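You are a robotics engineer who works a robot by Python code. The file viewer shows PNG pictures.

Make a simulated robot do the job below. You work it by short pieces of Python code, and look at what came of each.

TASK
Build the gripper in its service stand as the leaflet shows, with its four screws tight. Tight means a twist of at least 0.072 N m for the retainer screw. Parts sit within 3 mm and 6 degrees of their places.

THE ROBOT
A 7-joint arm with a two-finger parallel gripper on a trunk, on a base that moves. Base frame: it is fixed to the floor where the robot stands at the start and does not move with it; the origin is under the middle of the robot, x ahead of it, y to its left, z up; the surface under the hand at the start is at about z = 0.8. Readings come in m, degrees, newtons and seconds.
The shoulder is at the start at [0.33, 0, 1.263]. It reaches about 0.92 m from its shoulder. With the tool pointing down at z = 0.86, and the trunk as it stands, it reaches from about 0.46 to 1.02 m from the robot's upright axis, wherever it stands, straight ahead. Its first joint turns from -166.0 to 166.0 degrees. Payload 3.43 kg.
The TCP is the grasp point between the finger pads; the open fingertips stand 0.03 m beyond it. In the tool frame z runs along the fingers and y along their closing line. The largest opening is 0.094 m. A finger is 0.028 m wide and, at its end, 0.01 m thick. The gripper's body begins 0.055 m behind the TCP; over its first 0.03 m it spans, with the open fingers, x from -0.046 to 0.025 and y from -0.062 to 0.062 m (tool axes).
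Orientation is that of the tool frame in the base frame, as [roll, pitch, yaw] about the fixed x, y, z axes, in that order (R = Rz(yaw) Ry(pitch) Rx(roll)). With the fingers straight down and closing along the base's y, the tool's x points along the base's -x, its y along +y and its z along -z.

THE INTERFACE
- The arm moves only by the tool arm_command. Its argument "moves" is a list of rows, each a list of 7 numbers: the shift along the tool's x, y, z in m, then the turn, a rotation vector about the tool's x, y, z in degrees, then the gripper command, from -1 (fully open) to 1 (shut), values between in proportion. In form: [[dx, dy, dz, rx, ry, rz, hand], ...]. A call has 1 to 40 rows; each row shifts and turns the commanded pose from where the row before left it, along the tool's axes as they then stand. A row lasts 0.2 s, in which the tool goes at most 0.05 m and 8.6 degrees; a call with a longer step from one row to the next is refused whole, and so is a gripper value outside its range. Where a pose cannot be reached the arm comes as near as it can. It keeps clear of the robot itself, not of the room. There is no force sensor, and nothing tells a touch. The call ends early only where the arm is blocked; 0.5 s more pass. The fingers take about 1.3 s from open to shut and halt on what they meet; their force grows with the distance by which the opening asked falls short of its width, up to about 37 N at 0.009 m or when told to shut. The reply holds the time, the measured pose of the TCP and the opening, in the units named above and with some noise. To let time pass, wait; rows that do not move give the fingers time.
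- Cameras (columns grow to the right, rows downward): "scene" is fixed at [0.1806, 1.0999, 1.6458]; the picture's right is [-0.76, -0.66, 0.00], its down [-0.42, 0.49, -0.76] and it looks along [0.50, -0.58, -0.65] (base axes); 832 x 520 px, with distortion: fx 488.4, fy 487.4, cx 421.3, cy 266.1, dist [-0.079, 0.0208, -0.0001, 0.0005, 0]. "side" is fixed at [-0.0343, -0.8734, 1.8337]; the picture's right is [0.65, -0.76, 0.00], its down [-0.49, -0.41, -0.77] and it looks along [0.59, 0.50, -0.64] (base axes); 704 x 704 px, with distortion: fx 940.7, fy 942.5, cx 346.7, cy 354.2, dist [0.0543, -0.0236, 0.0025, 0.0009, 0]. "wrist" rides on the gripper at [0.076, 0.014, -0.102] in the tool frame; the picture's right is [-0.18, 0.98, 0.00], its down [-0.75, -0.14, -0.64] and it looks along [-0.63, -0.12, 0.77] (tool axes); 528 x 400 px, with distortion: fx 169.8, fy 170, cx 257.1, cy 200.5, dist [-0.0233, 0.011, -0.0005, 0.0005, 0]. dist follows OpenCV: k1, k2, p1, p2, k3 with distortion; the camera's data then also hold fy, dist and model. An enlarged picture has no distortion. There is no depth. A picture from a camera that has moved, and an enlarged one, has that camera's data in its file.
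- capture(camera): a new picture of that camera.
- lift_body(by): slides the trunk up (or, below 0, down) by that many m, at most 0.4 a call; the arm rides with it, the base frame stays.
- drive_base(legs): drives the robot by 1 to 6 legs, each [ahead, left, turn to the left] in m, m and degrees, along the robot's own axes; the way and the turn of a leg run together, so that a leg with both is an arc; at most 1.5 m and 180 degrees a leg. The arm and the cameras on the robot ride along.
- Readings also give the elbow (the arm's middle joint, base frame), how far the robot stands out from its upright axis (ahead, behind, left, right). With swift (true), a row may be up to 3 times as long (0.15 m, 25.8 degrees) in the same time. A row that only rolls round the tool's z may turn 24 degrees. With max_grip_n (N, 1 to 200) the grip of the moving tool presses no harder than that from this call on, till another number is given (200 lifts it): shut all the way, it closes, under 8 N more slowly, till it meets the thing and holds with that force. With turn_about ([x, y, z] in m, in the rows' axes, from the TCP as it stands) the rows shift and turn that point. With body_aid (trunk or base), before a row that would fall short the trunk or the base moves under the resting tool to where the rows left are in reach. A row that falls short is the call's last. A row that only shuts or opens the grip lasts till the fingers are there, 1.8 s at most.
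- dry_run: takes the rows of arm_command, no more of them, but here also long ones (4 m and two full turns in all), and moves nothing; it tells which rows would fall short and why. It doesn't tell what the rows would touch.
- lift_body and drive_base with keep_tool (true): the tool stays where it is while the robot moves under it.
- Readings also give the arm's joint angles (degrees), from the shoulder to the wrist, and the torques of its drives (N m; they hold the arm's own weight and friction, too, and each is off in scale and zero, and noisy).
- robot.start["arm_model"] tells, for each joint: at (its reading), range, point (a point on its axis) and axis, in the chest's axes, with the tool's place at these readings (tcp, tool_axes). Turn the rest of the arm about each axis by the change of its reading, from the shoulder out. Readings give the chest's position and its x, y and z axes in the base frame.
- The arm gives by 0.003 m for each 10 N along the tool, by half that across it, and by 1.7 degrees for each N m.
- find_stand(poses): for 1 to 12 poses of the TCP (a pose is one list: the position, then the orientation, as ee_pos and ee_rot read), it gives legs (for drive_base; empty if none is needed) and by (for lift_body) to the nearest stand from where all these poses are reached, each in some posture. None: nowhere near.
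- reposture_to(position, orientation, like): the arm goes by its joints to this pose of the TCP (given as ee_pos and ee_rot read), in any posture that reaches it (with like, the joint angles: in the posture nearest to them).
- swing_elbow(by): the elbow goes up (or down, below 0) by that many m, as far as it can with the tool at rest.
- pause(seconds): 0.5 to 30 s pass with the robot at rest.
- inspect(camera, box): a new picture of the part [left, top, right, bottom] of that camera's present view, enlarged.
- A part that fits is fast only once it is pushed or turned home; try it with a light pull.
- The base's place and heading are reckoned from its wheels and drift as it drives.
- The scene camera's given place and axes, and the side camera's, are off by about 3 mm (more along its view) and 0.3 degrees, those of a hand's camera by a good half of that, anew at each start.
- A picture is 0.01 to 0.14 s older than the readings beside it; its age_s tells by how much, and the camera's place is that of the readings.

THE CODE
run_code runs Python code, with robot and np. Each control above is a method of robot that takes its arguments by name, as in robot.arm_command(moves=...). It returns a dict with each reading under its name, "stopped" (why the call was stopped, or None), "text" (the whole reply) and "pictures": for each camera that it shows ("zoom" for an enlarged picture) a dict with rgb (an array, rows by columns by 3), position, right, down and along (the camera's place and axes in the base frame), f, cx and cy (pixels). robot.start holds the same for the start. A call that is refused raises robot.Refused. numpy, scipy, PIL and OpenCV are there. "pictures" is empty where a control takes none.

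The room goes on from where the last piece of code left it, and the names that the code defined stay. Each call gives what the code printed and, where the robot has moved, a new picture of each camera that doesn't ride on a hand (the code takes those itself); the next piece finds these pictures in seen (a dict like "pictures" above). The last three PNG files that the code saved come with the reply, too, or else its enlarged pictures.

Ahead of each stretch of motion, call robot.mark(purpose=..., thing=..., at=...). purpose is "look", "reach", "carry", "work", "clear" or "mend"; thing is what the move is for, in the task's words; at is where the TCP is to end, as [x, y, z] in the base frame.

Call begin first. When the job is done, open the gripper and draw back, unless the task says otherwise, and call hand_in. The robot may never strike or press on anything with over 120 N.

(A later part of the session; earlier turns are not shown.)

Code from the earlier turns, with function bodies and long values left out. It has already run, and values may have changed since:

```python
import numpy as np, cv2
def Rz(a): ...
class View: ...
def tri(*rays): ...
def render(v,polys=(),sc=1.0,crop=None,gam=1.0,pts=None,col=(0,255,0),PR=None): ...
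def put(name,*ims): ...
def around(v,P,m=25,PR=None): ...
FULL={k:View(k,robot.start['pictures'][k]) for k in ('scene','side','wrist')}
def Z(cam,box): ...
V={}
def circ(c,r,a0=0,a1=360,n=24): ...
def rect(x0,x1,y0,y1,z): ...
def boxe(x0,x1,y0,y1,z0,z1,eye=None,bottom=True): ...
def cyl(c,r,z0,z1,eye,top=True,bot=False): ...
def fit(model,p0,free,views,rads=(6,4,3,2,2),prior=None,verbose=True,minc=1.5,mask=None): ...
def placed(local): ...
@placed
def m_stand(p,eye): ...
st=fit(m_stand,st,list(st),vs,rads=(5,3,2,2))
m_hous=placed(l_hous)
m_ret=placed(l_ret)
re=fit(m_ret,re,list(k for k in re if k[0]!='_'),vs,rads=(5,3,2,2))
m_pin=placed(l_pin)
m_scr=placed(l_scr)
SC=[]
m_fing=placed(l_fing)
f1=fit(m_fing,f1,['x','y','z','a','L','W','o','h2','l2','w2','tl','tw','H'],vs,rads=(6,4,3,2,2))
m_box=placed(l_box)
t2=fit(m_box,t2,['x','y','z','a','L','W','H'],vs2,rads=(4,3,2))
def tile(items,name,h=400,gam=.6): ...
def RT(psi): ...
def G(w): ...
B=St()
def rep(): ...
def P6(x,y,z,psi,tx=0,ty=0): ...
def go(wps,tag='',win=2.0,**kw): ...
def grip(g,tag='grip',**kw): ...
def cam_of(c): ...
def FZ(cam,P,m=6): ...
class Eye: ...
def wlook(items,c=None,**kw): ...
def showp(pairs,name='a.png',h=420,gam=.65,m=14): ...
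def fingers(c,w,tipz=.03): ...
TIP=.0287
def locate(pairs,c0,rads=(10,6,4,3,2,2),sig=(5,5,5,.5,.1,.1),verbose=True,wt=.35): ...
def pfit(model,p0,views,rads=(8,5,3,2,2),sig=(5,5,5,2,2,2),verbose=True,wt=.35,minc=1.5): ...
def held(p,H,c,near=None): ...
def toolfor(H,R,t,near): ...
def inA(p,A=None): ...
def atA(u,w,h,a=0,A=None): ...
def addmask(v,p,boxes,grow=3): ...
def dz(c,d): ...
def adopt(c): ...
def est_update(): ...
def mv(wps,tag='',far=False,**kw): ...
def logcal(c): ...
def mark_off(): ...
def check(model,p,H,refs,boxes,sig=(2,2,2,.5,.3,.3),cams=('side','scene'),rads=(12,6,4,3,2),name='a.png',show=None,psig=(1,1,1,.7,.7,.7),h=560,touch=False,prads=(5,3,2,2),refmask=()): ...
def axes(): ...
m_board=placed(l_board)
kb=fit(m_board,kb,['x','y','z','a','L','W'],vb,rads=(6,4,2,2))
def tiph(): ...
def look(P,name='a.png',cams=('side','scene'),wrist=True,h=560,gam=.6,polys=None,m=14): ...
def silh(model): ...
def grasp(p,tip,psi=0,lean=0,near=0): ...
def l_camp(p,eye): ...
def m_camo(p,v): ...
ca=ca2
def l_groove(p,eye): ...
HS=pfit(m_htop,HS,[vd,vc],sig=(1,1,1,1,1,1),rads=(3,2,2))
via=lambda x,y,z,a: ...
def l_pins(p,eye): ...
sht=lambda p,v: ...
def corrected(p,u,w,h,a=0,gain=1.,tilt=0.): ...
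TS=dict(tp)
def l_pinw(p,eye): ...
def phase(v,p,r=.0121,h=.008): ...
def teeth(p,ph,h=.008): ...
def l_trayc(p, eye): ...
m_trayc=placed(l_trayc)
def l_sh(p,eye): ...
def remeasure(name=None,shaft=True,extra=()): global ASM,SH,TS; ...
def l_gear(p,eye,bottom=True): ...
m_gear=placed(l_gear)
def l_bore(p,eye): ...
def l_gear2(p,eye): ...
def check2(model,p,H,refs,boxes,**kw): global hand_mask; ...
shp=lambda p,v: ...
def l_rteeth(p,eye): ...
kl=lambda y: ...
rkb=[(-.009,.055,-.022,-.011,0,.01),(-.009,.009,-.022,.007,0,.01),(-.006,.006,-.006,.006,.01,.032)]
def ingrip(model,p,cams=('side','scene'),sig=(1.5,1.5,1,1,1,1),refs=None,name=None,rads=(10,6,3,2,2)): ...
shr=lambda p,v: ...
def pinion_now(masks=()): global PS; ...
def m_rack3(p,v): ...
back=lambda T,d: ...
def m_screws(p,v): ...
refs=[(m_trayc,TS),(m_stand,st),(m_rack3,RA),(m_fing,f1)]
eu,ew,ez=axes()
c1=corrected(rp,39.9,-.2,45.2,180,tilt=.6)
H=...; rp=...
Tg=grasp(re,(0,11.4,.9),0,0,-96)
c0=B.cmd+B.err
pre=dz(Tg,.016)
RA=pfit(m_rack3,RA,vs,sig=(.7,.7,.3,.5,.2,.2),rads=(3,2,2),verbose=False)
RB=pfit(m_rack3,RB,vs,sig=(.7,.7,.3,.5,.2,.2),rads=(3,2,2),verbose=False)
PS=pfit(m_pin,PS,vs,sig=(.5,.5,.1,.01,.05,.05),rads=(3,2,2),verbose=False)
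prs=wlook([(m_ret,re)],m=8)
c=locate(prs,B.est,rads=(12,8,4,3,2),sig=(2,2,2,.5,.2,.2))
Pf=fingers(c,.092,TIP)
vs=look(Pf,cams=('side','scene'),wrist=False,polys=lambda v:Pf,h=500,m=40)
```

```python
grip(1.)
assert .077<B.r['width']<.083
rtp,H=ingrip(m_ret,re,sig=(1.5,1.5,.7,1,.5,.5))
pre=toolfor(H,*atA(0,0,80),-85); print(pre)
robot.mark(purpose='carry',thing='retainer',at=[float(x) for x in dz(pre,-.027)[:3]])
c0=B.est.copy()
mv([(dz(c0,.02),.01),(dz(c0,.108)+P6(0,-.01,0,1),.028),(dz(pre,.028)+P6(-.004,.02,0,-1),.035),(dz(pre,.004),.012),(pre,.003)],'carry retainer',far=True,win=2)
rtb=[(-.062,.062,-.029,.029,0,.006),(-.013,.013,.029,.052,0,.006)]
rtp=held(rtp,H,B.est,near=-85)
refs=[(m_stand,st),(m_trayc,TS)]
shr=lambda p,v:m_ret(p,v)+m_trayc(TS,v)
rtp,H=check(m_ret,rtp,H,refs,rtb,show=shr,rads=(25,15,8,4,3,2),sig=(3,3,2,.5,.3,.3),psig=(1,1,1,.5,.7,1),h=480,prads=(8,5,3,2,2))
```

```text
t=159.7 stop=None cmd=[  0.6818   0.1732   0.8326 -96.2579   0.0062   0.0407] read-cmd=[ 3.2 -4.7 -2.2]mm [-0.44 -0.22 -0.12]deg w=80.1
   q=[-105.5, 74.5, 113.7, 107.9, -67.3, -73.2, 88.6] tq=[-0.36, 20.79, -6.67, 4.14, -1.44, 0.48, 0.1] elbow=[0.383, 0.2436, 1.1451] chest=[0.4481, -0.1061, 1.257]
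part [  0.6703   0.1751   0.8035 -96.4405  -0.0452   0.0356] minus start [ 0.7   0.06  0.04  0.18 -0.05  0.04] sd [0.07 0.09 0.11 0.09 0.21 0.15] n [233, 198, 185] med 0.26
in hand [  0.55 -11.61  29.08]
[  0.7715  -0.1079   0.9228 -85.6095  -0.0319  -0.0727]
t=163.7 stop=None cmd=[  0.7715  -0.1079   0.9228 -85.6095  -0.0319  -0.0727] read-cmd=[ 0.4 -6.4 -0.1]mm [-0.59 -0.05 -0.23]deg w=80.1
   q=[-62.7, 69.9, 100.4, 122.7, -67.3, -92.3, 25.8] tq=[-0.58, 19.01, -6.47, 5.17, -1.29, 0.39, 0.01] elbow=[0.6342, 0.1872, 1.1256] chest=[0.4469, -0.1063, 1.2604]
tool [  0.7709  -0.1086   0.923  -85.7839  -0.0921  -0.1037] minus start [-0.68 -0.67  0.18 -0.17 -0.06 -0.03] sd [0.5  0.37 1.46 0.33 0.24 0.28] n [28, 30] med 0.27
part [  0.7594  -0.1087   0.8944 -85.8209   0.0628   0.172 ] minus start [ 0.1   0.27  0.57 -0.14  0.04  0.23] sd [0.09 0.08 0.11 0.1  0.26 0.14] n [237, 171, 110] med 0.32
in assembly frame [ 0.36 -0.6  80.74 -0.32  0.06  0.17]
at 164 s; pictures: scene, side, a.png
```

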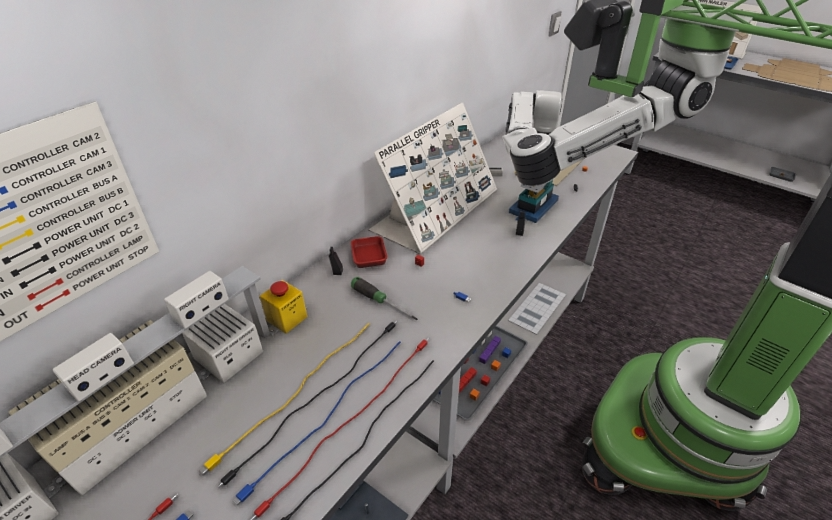

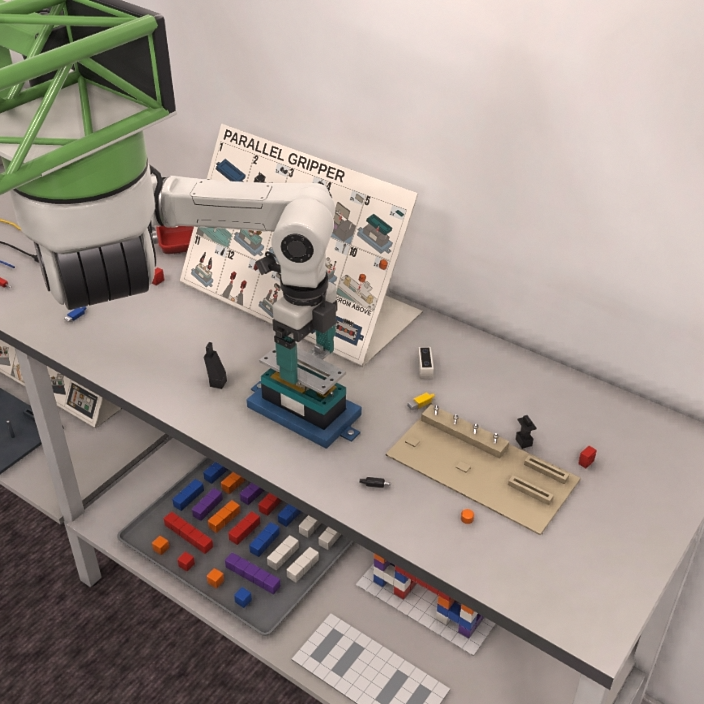

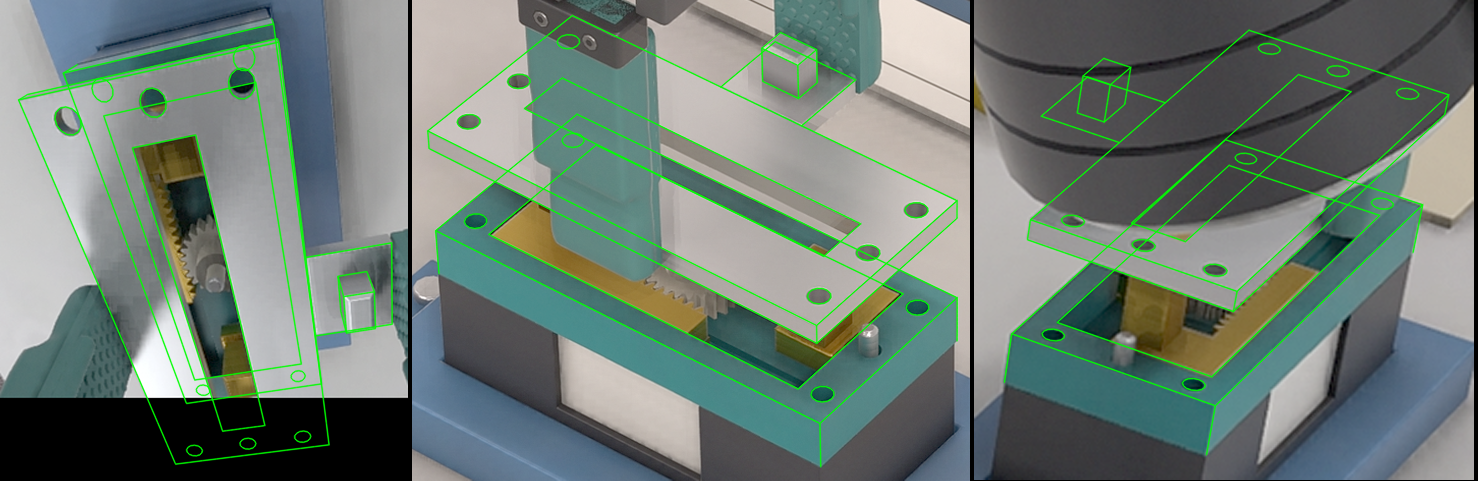

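```python
def l_hlow(p,eye,pins=True):
    L,W=p['L']/2,p['W']/2; out=[e for e in boxe(-L,L,-W,W,.009,.036,eye) if abs(e[0,2]-e[-1,2])>.01]
    if pins: out+=sum([cyl((s*.056,0),.00247,.0535,.0588,eye,top=False) for s in(-1,1)],[])
    return out
m_hlow=placed(l_hlow)
vs=[FZ(k,m_hous(HS,FULL[k])) for k in('side','scene')]
for v in vs: addmask(v,rtp,rtb)
HS=pfit(m_hlow,dict(HS,x=TS['x']-.0003,y=TS['y'],a=TS['a'],ax=0,ay=0),vs,sig=(.7,.7,.01,.4,.02,.02),rads=(4,3,2,2)); eh=inA(HS); print('housing',eh)
tile([(m_hlow,HS,v) for v in vs],'b.png',380)
eu,ew,ez=axes()
c1=corrected(rtp,eh[0],eh[1],76.5,eh[3],gain=.8)
go([(c1,.003),(c1-9.5*ez,.0035),(c1-12.5*ez,.0015)],'lower retainer',win=1.2); est_update()
rtp,H=check(m_ret,rtp,H,refs,rtb,show=shr,psig=(.7,.7,1,.5,.7,1),h=420,prads=(8,5,3,2,2),sig=(1.5,1.5,1,.4,.2,.2))
```

```text
part [  0.7598  -0.1079   0.8137 -85.5726   0.      -0.0004] minus start [ 0.11  0.35 -0.   -0.07  0.   -0.  ] sd [0.19 0.26 0.01 0.2  0.02 0.02] n [49, 50] med 0.31
housing [-0.37 -0.16 -0.   -0.07  0.   -0.  ]
t=165.4 stop=None cmd=[  0.7712  -0.1079   0.9062 -85.4113  -0.0337  -0.0704] read-cmd=[ 2.2 -4.8 -0.5]mm [-0.19  0.05 -0.13]deg w=80.1
   q=[-63.0, 68.7, 102.1, 121.4, -65.4, -91.1, 26.2] tq=[-0.44, 18.76, -6.48, 5.2, -1.26, 0.41, 0.05] elbow=[0.6319, 0.1848, 1.1164] chest=[0.447, -0.1063, 1.2604]
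tool [  0.7715  -0.1088   0.9064 -85.6006  -0.1232  -0.1222] minus start [ 0.36 -0.87  0.14 -0.01 -0.03 -0.02] sd [0.39 0.35 0.9  0.31 0.19 0.19] n [28, 14] med 0.45
part [  0.7602  -0.1089   0.8784 -85.4822   0.073    0.0336] minus start [ 0.13  0.06  0.54  0.16 -0.01 -0.11] sd [0.09 0.09 0.1  0.1  0.26 0.13] n [236, 168, 115] med 0.31
in assembly frame [ 0.63  0.18 64.67  0.02  0.07  0.03]
at 165 s; pictures: scene, side, b.png, a.png
```

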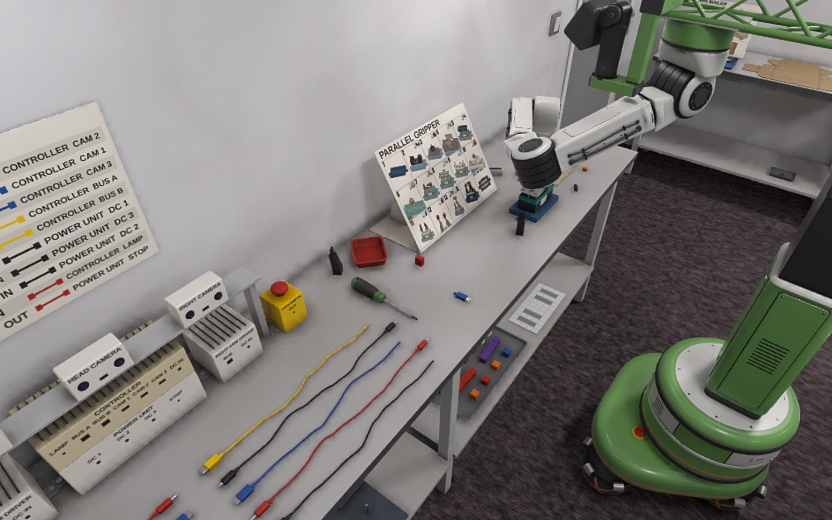

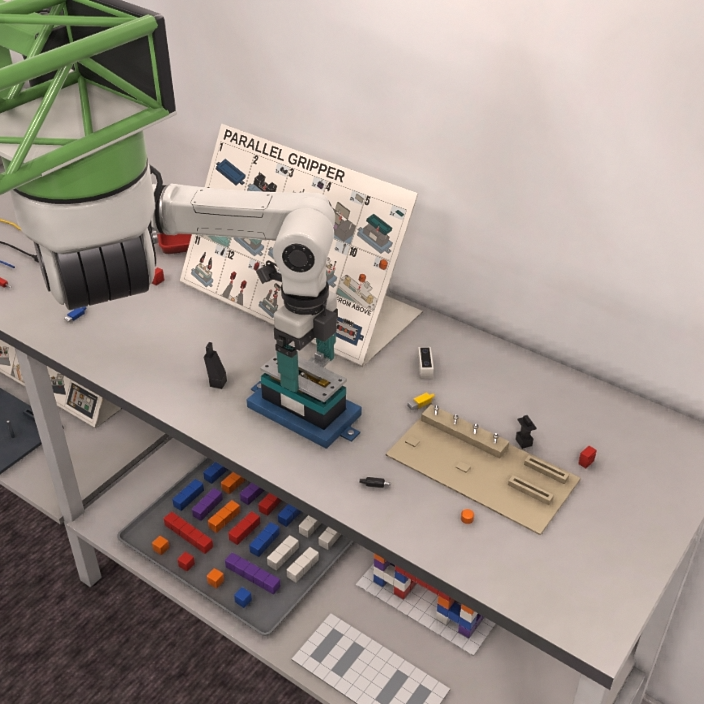

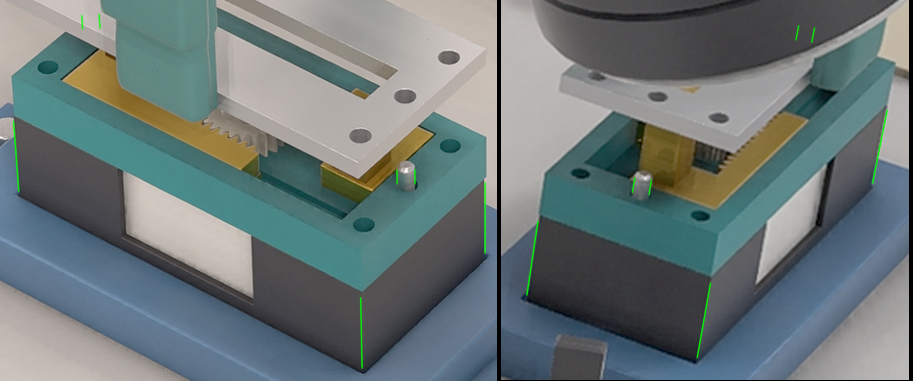

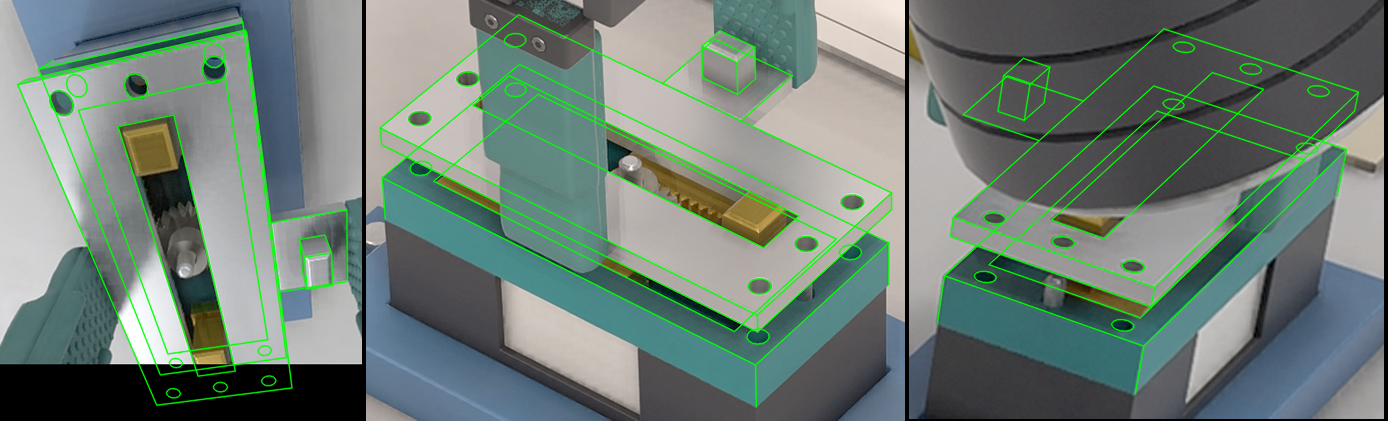

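```python
c1=corrected(rtp,-.35,-.3,63.2,-.07,gain=.7)
go([(c1,.001),(c1-4.8*ez,.0015)],'enter pins',win=1); est_update()
rtp,H=check(m_ret,rtp,H,refs,rtb,show=shr,psig=(.7,.7,1,.5,1,1.5),h=420,prads=(8,5,3,2,2),sig=(1.5,1.5,1,.4,.2,.2),touch=True)
```

```text
t=166.8 stop=None cmd=[  0.7711  -0.1082   0.9001 -85.4748  -0.0377  -0.0675] read-cmd=[ 1.4 -4.6 -0.8]mm [-0.23 -0.05 -0.04]deg w=80.1
   q=[-63.3, 68.2, 102.9, 120.9, -64.7, -90.5, 26.7] tq=[-0.81, 18.41, -6.24, 4.69, -1.07, 0.55, 0.09] elbow=[0.6305, 0.185, 1.1172] chest=[0.4469, -0.1063, 1.2604]
readings: deflection [ 0.7  0.7 -1.1  0.  -0.1  0.1]
tool [  0.7716  -0.1077   0.9001 -85.6805  -0.1851  -0.0654] minus start [ 0.51  0.44  0.04 -0.04  0.02 -0.01] sd [0.58 0.36 0.9  0.31 0.2  0.2 ] n [28, 0] med 0.25
pressed back by [0.51 0.44 0.04]
part [  0.7602  -0.1078   0.8717 -85.603    0.1152   0.0314] minus start [-0.11  0.   -0.46 -0.04  0.1   0.05] sd [0.09 0.09 0.11 0.1  0.27 0.14] n [238, 166, 114] med 0.31
in assembly frame [-0.45  0.25 57.99 -0.1   0.12  0.03]
at 167 s; pictures: scene, side, a.png
```

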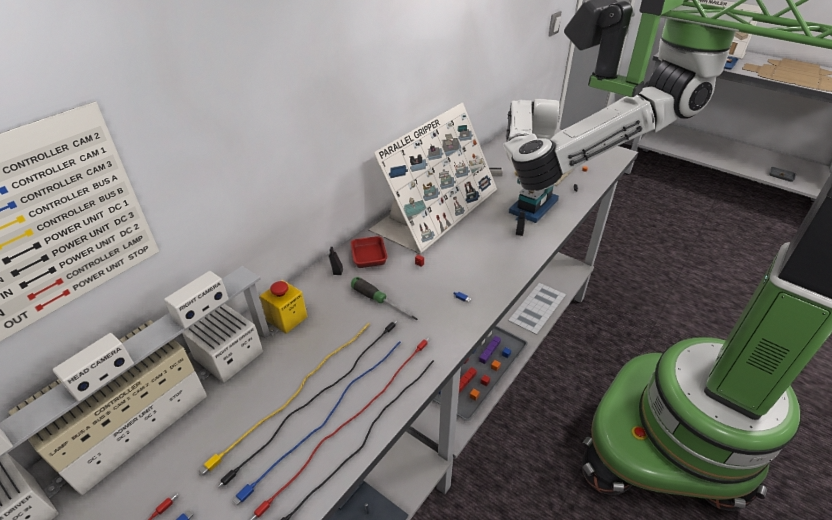

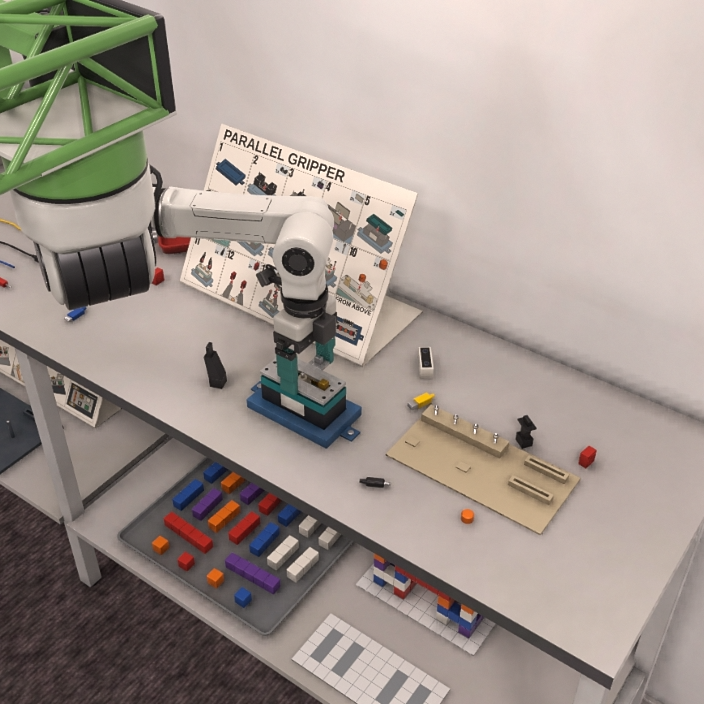

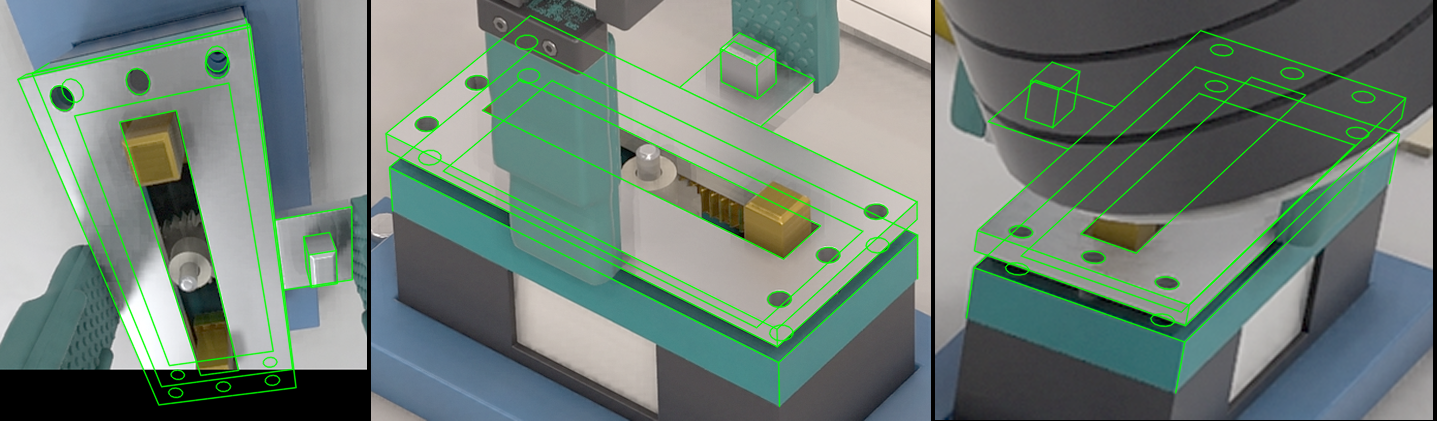

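```python
c0=B.cmd.copy()
go([(c0-6.8*ez-.1*ew,.0018)],'seat retainer',win=1); est_update()
rtp,H=check(m_ret,rtp,H,[(m_stand,st)],rtb+[(-.062,.062,-.029,.029,-.05,0)],show=shr,psig=(.7,.7,1.5,.5,1,1.5),h=420,prads=(9,6,4,2,2),sig=(1,1,1,.4,.2,.2),touch=True)
```

```text
t=167.9 stop=None cmd=[  0.771   -0.1082   0.8933 -85.4748  -0.0377  -0.0675] read-cmd=[ 1.5 -3.8  0.9]mm [-0.32 -0.15 -0.15]deg w=80.1
   q=[-63.5, 67.8, 103.5, 120.5, -64.2, -90.1, 27.0] tq=[0.2, 16.86, -3.82, 3.74, -0.54, 0.28, 0.05] elbow=[0.6253, 0.1871, 1.1168] chest=[0.4467, -0.1062, 1.2606]
readings: deflection [ 0.1  0.8  1.9 -0.  -0.2  0.1]
tool [  0.7711  -0.1075   0.8952 -85.7027  -0.2453  -0.0015] minus start [ 0.04  0.72 -0.   -0.02  0.04 -0.  ] sd [0.53 0.38 0.9  0.32 0.19 0.19] n [18] med 0.26
pressed back by [0.04 0.72 1.87]
part [  0.7596  -0.1075   0.8669 -85.639   -0.0093  -0.1528] minus start [ 0.02  0.04  0.15 -0.01 -0.06 -0.13] sd [0.09 0.1  0.11 0.11 0.28 0.15] n [234, 171, 111] med 0.38
in assembly frame [-0.78 -0.31 53.18 -0.14 -0.01 -0.15]
at 168 s; pictures: scene, side, a.png
```

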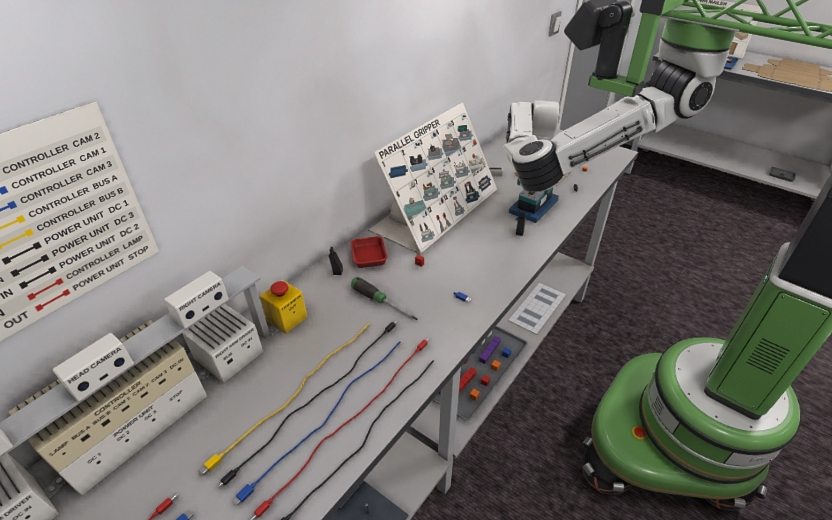

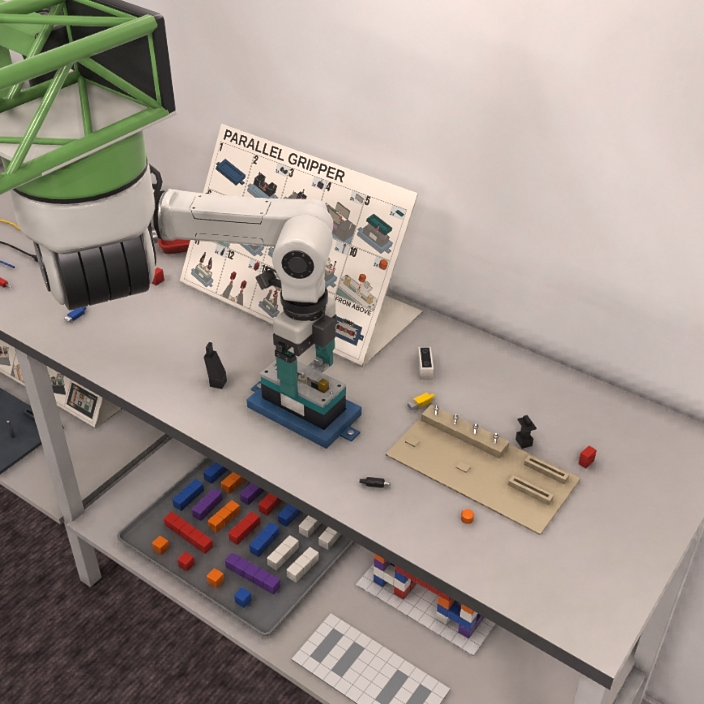

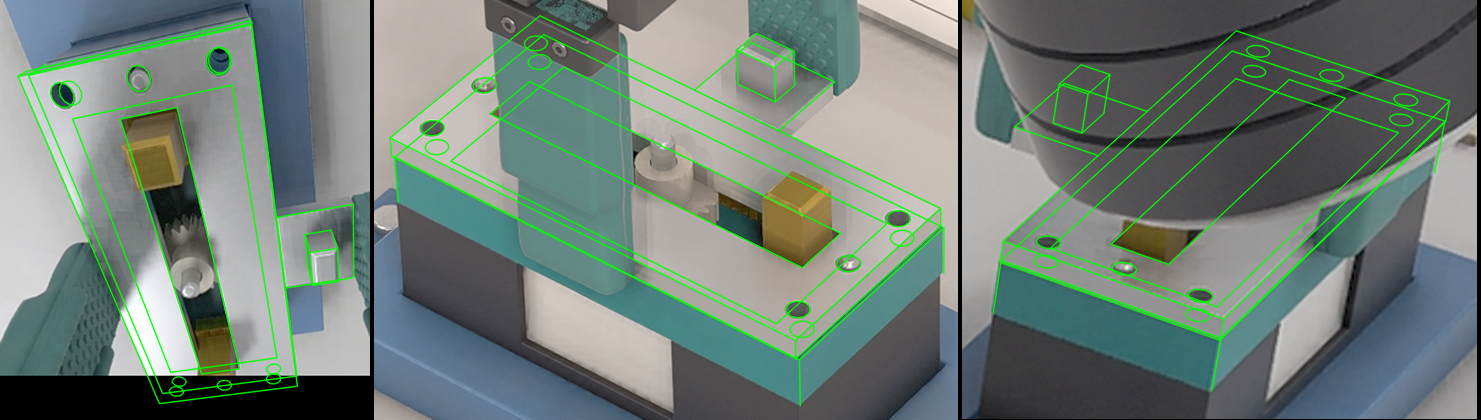

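```python
c0=B.cmd.copy()
go([(c0+1.2*ez+.2*eu,.0012),(c0+1.2*ez+.55*eu+.15*ew,.0004)],'centre retainer',win=.5); est_update()
rtp,H=check(m_ret,rtp,H,[(m_stand,st)],rtb+[(-.062,.062,-.029,.029,-.05,0)],show=shr,psig=(.7,.7,1.5,.5,1,1.5),name=None,prads=(6,4,2,2),sig=(1,1,1,.4,.2,.2),touch=True)
def l_tside(p,eye):
    L,W,H=p['L']/2,p['W']/2,p['H']; return [e for e in boxe(-L,L,-W,W,0,H,eye) if e[:,2].min()<.001]
m_tside=placed(l_tside)
def stack(name='a.png',rt=None):
    global TS,HS
    vs=[FZ(k,m_hous(HS,FULL[k])) for k in('side','scene')]
    TS=pfit(m_tside,TS,vs,sig=(.7,.7,.01,.4,.02,.02),rads=(3,2,2),verbose=False)
    HS=pfit(lambda p,v:placed(lambda p,e:l_hlow(p,e,False))(p,v),HS,vs,sig=(.7,.7,.01,.4,.02,.02),rads=(3,2,2),verbose=False)
    print('housing',inA(HS),'tray',inA(TS))
    if name: tile([(lambda p,v:m_tside(TS,v)+m_hlow(HS,v)+(m_ret(rt,v) if rt else []),None,v) for v in vs],name,500)
    return vs
vs=stack(rt=rtp)
```

```text
t=168.6 stop=None cmd=[  0.7712  -0.1087   0.8945 -85.4748  -0.0377  -0.0675] read-cmd=[ 0.9 -3.8 -0.3]mm [-0.32 -0.15 -0.15]deg w=80.1
   q=[-63.5, 67.8, 103.5, 120.7, -64.2, -90.2, 27.0] tq=[-0.67, 17.5, -4.26, 5.16, -1.14, 0.87, 0.21] elbow=[0.6292, 0.1854, 1.1142] chest=[0.4469, -0.1062, 1.2603]
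readings: deflection [-0.5  0.9  0.7 -0.  -0.2  0.1]
tool [  0.7709  -0.1079   0.8952 -85.6919  -0.243    0.0124] minus start [-0.34  0.85 -0.01  0.02  0.05  0.02] sd [0.55 0.38 0.9  0.32 0.19 0.19] n [18] med 0.37
pressed back by [-0.34  0.85  0.67]
part [  0.7594  -0.108    0.8667 -85.6256   0.0015  -0.0755] minus start [-0.04 -0.05 -0.14  0.    0.02  0.07] sd [0.09 0.1  0.11 0.11 0.29 0.16] n [239, 160, 113] med 0.38
in assembly frame [-0.34 -0.58 53.05 -0.12  0.   -0.08]
housing [-0.5  -0.08 -0.   -0.   -0.   -0.  ] tray [-0.3   0.05 38.22 -0.04  0.03  0.03]
at 169 s; pictures: scene, side, a.png
```

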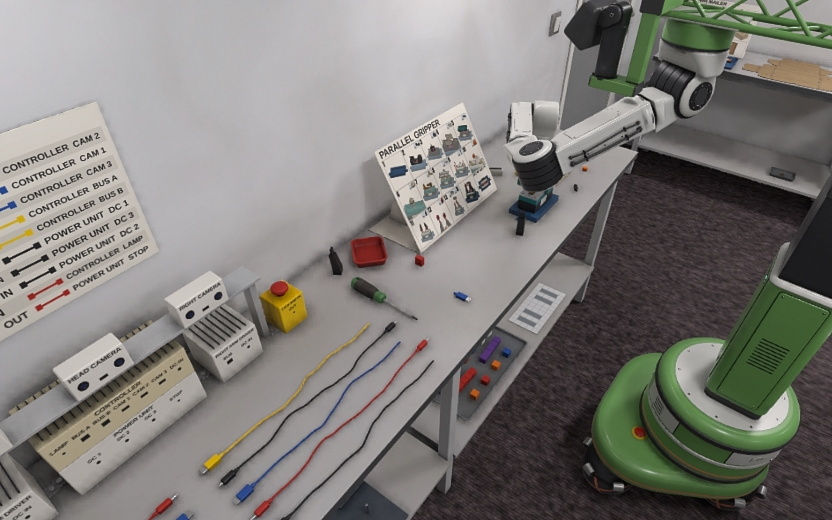

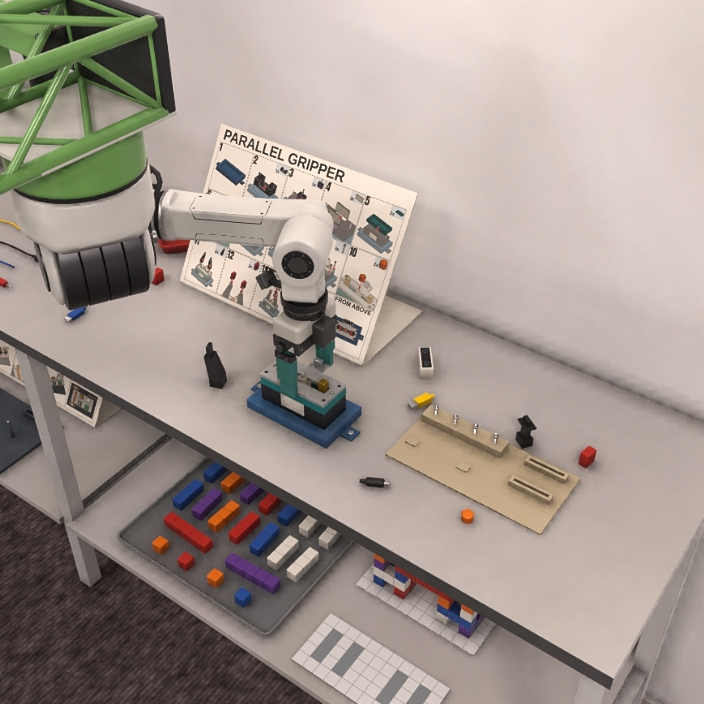

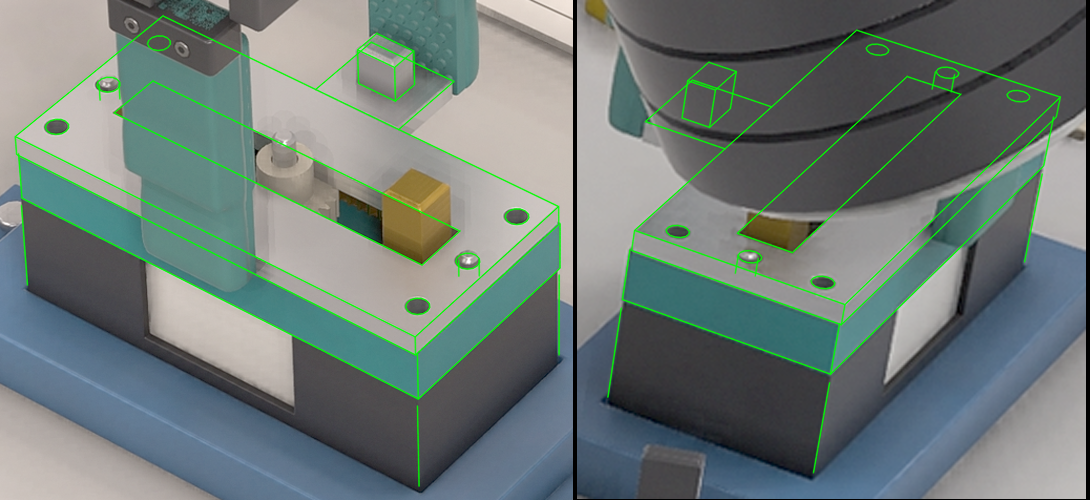

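```python
RT_=dict(rtp,ax=0,ay=0)
robot.mark(purpose='clear',thing='retainer',at=[float(x) for x in dz(B.est,.04)[:3]])
grip(G(.091),quiet=True)
SC[3].update(x=.8841,y=-.3867,r=.00445,rs=.00244)
EOFF=.0095
def screwpose(xy,ztip,psi,e=EOFF):
    """tool pose with the screw's axis at tool x = e and the fingertips at ztip"""
    return P6(*(np.array(xy)-RT(psi)[:2,0]*e),ztip+TIP,psi)
s=SC[0]; Tg=screwpose((s['x'],s['y']),.8365-.0042,-85.5)
robot.mark(purpose='reach',thing='retainer screw',at=[float(x) for x in Tg[:3]])
c0=B.cmd+B.err; pre=dz(Tg,.012)
mv([(dz(c0,.028),.015),(P6(.79,-.14,.945,-85.5),.035,G(.07)),(dz(pre,.04),.04,G(.022)),(dz(pre,.004),.016),(pre,.003)],'to screw',far=True,win=2.2)
def l_holder(p,eye): return rect(-p['L']/2,p['L']/2,-p['W']/2,p['W']/2,0)
m_holder=placed(l_holder)
vd=V['d_rack']; a=tri(vd.ray(399,331,1.6),V['c_kit'].ray(617,516,1.8))[0]; b=V['d_cov'].onz(189,305,a[2],1.6); d=(b-a)@Rz(-85.55); print(a,b,d)
hd=dict(x=(a[0]+b[0])/2,y=(a[1]+b[1])/2,z=a[2],a=-85.55,L=abs(d[0]),W=abs(d[1]))
hd=fit(m_holder,hd,list(hd),[V['d_rack'],V['d_cov'],V['c_kit'],V['d_tray']],rads=(4,3,2))
prs=wlook([(m_holder,hd),(m_scr,SC[0]),(m_board,kb),(m_camo,ca),(m_stand,st)],m=10)
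c=locate(prs,B.est,rads=(25,15,8,4,3,2),sig=(3,3,2,.5,.2,.2)); logcal(c); adopt(c); mark_off()
v=prs[1][0]; P=m_scr(SC[0],v)+[circ((s['x'],s['y'],.8365),.0033)]
v2=FZ('side',P)
put('a.png',render(v,[],4,around(v,P,45),.8),render(v,P,4,around(v,P,45),.8),render(v2,P,5,around(v2,P,30),.8))
```

```text
t=172.6 stop=None cmd=[  0.8768  -0.2915   0.873  -85.5      0.       0.    ] read-cmd=[-1.5 -2.7 -1.5]mm [-0.3  -0.18 -0.31]deg w=21.8
   q=[-26.7, 64.5, 92.1, 91.4, -64.3, -88.5, 21.3] tq=[0.16, 23.24, -7.12, 5.54, -1.18, 0.25, 0.03] elbow=[0.7601, 0.0169, 1.0996] chest=[0.447, -0.1064, 1.2604]
[ 0.8605 -0.2654  0.8214] [ 0.899  -0.4024  0.8214] [ 0.1396  0.0278 -0.    ]
x=879.85(0.10) y=-333.91(0.06) z=821.51(0.10) a=-85.57(0.08) L=139.69(0.08) W=27.93(0.10) | n [28, 13, 39, 25] med 0.11
tool [  0.8752  -0.2889   0.8724 -85.6368   0.0052   0.0056] minus start [-1.65  2.57 -0.56 -0.14  0.01  0.01] sd [0.17 0.24 0.46 0.09 0.19 0.17] n [16, 33, 16, 57, 42] med 0.34
at 173 s; pictures: scene, side, a.png
```

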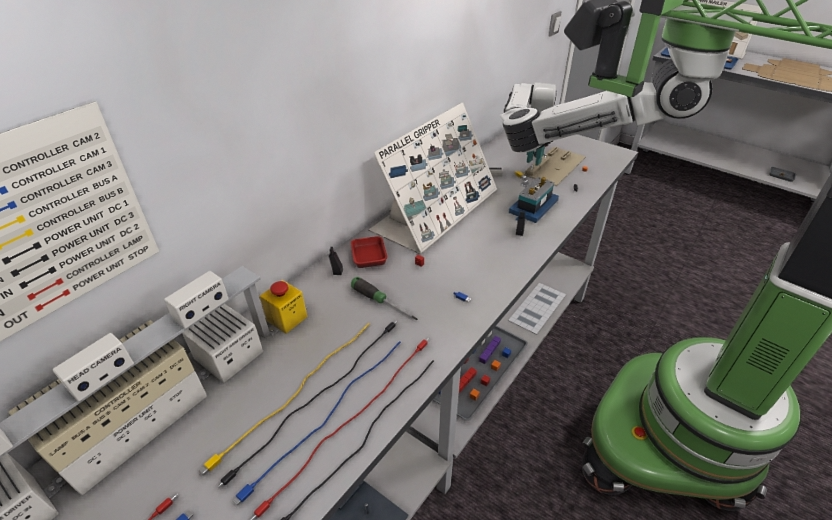

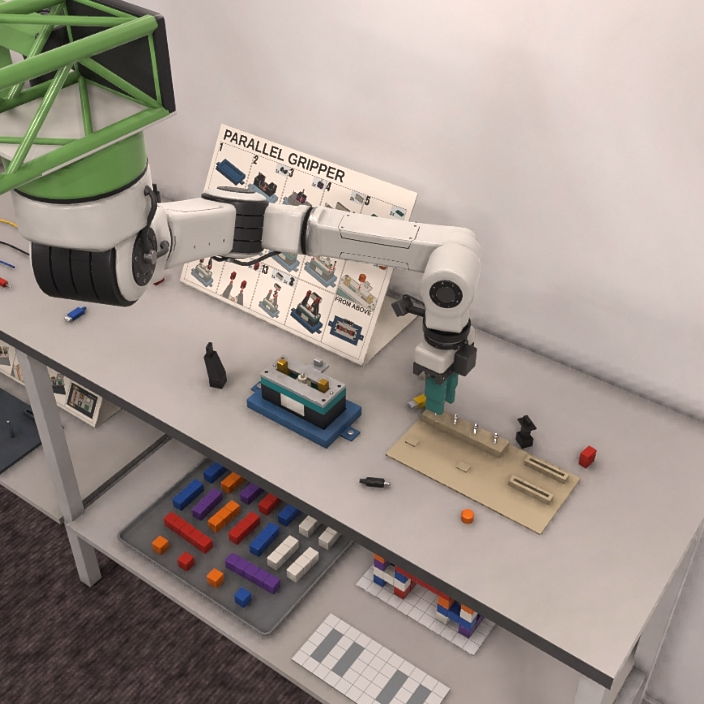

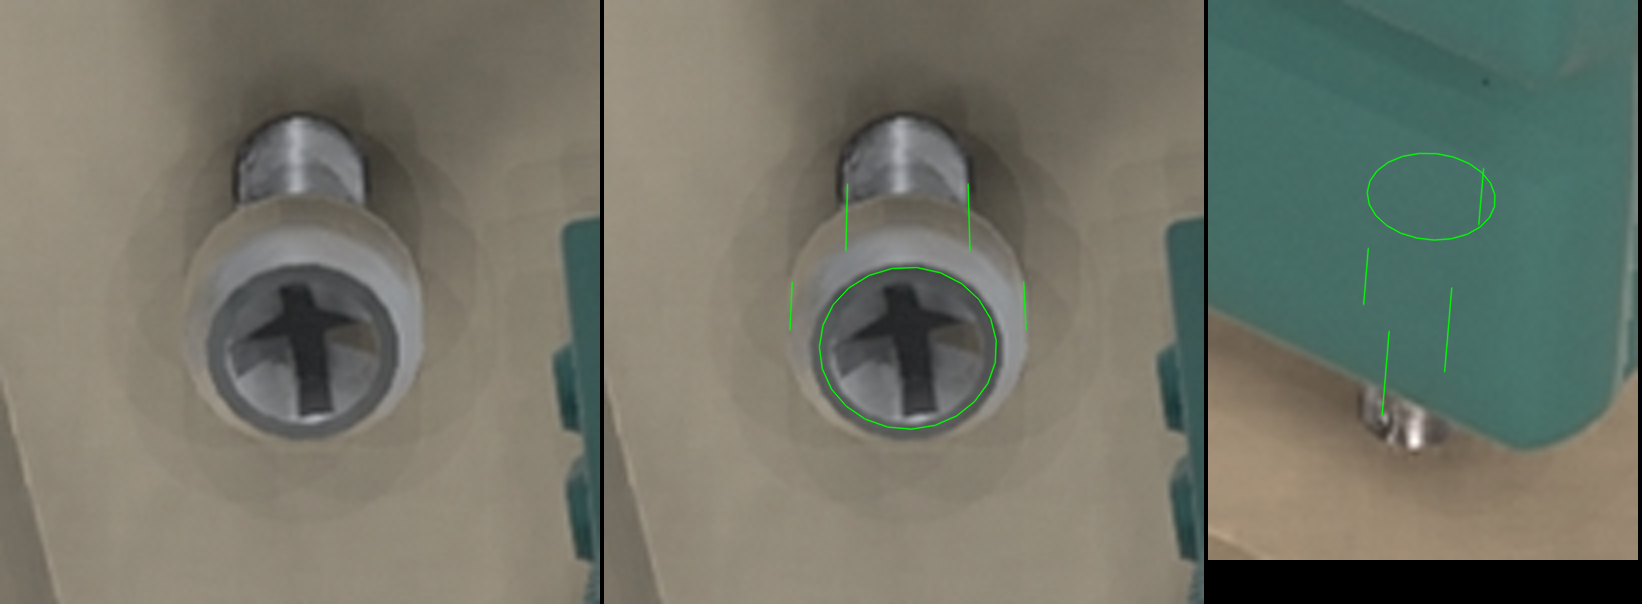

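```python
import glob,os
p=robot.capture(camera='side')['pictures']['side']['rgb']; q=robot.capture(camera='scene')['pictures']['scene']['rgb']
put('a.png',np.asarray(p),np.asarray(q))
print(B.r['text'])
```

```text
time: 172.6
ee_pos: [0.8753, -0.2942, 0.8715]
ee_rot: [179.7, 0.2, 94.2]
width: 0.0218
joint angles: [-26.7, 64.5, 92.1, 91.4, -64.3, -88.5, 21.3]
joint torques: [0.16, 23.24, -7.12, 5.54, -1.18, 0.25, 0.03]
elbow: [0.7601, 0.0169, 1.0996]
joints allow a turn about the tool's z of: [150.0, -210.0]
trunk travel left (down, up): [-0.456, 0.154]
robot x, y, heading: [0.1174, -0.1073, 0.9]
stands out: [0.859, 0.45, 0.319, 0.332]
chest position: [0.447, -0.1064, 1.2604]
chest axes: [[0.9999, 0.0154, -0.0002], [-0.0154, 0.9999, 0.0], [0.0002, 0.0, 1.0]]
at 173 s; pictures: a.png
```

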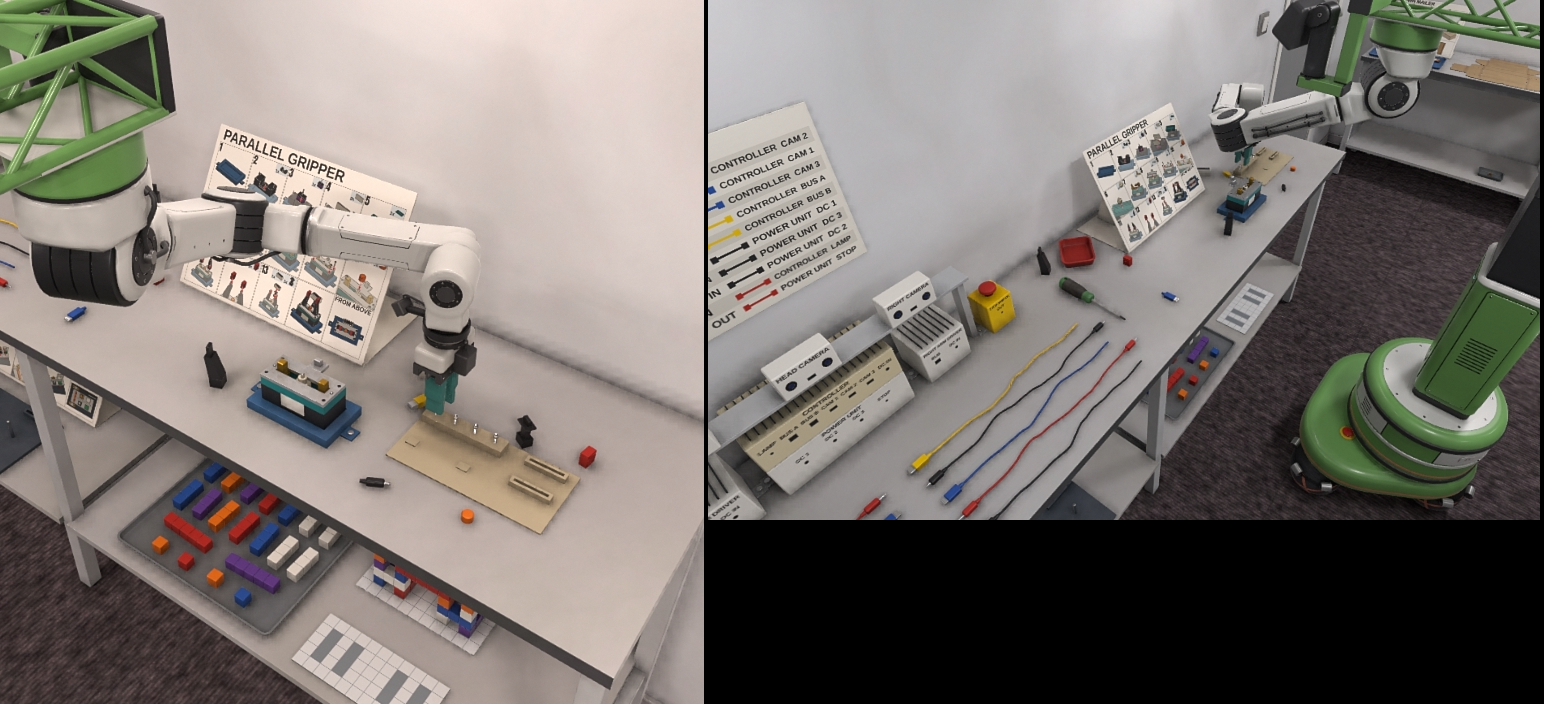

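```python
v1=Z('scene',[360,95,520,255]); v2=Z('scene',[320,240,440,330]); v3=Z('side',[290,240,400,350])
put('a.png',v1.rgb,v2.rgb); put('b.png',v3.rgb)
print(os.listdir('pics')[:10], len(os.listdir('pics')))
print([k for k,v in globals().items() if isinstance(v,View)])
```

```text
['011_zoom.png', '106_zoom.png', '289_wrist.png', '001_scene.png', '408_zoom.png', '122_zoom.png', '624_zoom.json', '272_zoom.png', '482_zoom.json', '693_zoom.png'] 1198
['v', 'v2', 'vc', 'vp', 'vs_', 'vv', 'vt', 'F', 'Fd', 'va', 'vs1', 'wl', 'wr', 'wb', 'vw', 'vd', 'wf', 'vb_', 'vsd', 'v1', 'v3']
at 173 s; pictures: a.png, b.png
```

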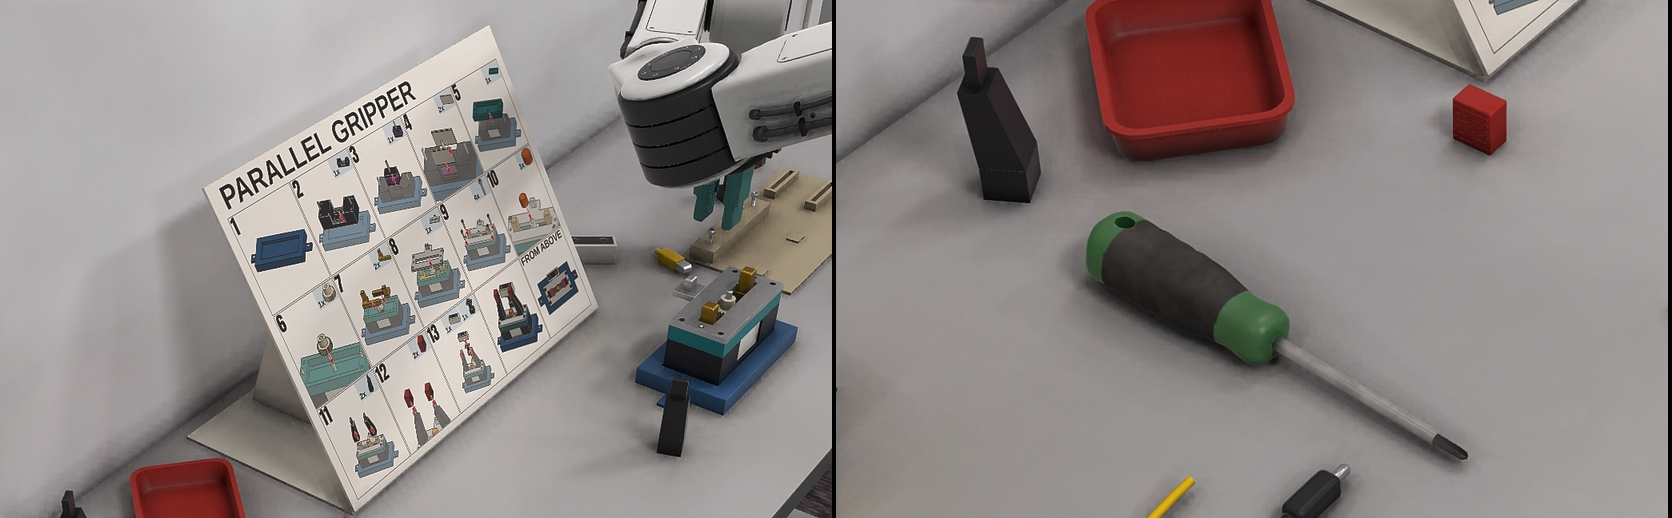

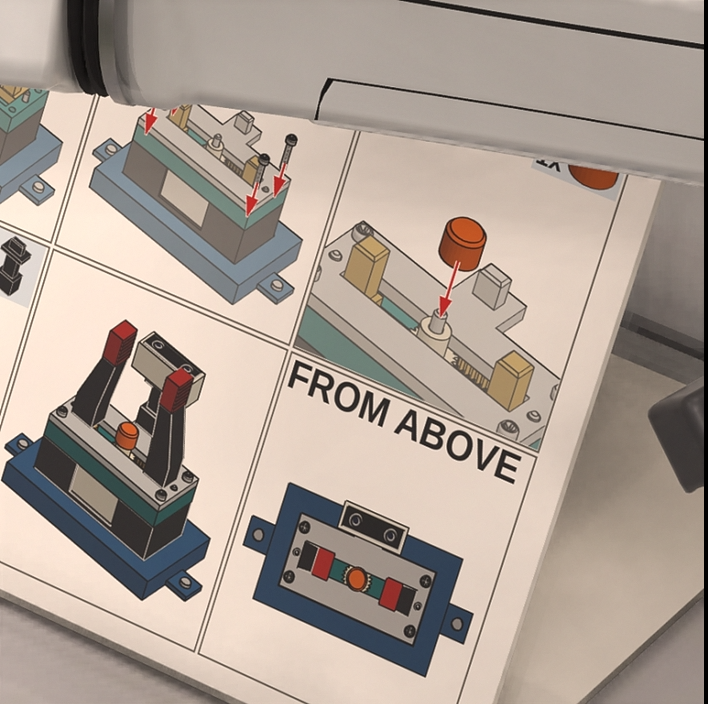

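```python
Tg=screwpose((SC[0]['x'],SC[0]['y']),.8365-.0040,-85.5); print(Tg, B.est, SC[0])
robot.mark(purpose='reach',thing='retainer screw',at=[float(x) for x in Tg[:3]])
mv([(dz(Tg,.002),.005),(Tg,.002)],'screw1 down',win=1.5)
prs=wlook([(m_holder,hd),(m_board,kb)]); c=locate(prs,B.est,rads=(8,4,3,2),sig=(1.5,1.5,1.5,.4,.2,.2)); logcal(c); adopt(c); mark_off()
print('err to target',((B.est-Tg)*[1e3,1e3,1e3,1,1,1]).round(2))
P=m_scr(SC[0],Eye(cam_of(B.est)[0]))
vs=look(P+fingers(B.est,B.r['width'],TIP),polys=lambda v:m_scr(SC[0],v)+fingers(B.est,B.r['width'],TIP))
```

```text
[  0.8768  -0.2915   0.8612 -85.5      0.       0.    ] [  0.8752  -0.2889   0.8724 -85.6368   0.0052   0.0056] {'x': np.float64(0.8760862984694873), 'y': np.float64(-0.28204176627478156), 'z': 0.8365, 'a': 0, 'r': np.float64(0.00442176089086541), 'rs': np.float64(0.002405795167045004), '_pts': [array([[356.3734, 175.7338],
       [356.4749, 174.7046],
       [356.5246, 173.6706],
       [356.4806, 172.6281],
       [356.4922, 171.5901],
       [356.5262, 170.5537],
       [356.5489, 169.516 ],
       [356.6405, 168.4839],
       [357.2741, 167.4986],
       [357.3603, 166.4654],
       [322.5479, 172.7149],
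       [322.5754, 171.6801],
       [322.5572, 170.6413],
       [322.4732, 169.5969],
       [322.436 , 168.5558],
       [322.3306, 167.509 ],
       [322.3535, 166.4722],
       [322.3457, 165.4326],
       [322.4395, 164.401 ],
       [322.546 , 163.3701],
       [346.3684, 199.8824],
       [346.4815, 198.3471],
       [346.4391, 196.7978],
       [346.5065, 195.2572],
       [346.5367, 193.7126],
       [346.6349, 192.1732],
       [347.1757, 190.6709],
       [347.3547, 189.1369],
       [347.4512, 187.5951],
       [347.4836, 186.0471],
       [327.3268, 198.1799],
       [327.6236, 196.6604],
       [327.5864, 195.1125],
       [327.6636, 193.5733],
       [328.1557, 192.0678],
       [328.3833, 190.5396],
       [328.4871, 189.0004],
       [328.52  , 187.4547],
       [328.4834, 185.9025],
       [328.5201, 184.3556]]), array([[344.3708, 252.4569],
       [344.5461, 251.9187],
       [344.6559, 251.3696],
       [345.2704, 250.9038],
       [345.4217, 250.3612],
       [343.3826, 249.456 ],
       [343.5241, 248.9114],
       [343.6002, 248.3559],
       [343.8563, 247.83  ],
       [344.214 , 247.3208],
       [329.5414, 250.7161],
       [329.5459, 250.1506],
       [329.5911, 249.5917],
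       [329.5968, 249.0261],
       [329.6682, 248.471 ],
       [329.7452, 247.9167],
       [330.1435, 247.4141],
       [330.3269, 246.8767],
       [330.4295, 246.326 ],
       [330.4905, 245.7685],
       [338.6371, 265.3651],
       [338.6901, 264.5292],
       [338.9955, 263.7344],
       [339.3298, 262.9441],
       [339.4351, 262.1156],
       [339.4954, 261.2795],
       [339.5622, 260.444 ],
       [339.6481, 259.6113],
       [339.7476, 258.7805],
       [340.185 , 258.005 ],
       [330.588 , 264.4125],
       [331.1149, 263.6543],
       [331.374 , 262.8522],
       [331.4406, 262.0184],
       [331.5059, 261.1841],
       [331.5885, 260.3522],
       [331.6477, 259.5162],
       [331.8222, 258.6986],
       [332.2812, 257.9268],
       [332.3777, 257.0958]])]}
t=173.8 stop=None cmd=[  0.8768  -0.2915   0.8612 -85.3632  -0.0052  -0.0056] read-cmd=[ 2.  -7.1 -0.2]mm [-0.54 -0.17 -0.31]deg w=21.8
   q=[-25.8, 63.6, 92.3, 89.5, -63.5, -87.5, 22.0] tq=[-0.14, 23.17, -6.89, 5.08, -1.24, 0.4, 0.08] elbow=[0.7614, 0.0106, 1.0961] chest=[0.447, -0.1063, 1.2604]
tool [  0.8778  -0.2927   0.8614 -85.5559  -0.0105  -0.0246] minus start [ 1.01 -1.22  0.15 -0.06 -0.01 -0.02] sd [0.51 0.47 1.12 0.29 0.2  0.19] n [12, 15] med 0.26
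err to target [ 1.01 -1.22  0.15 -0.06 -0.01 -0.02]
at 174 s; pictures: scene, side, a.png
```

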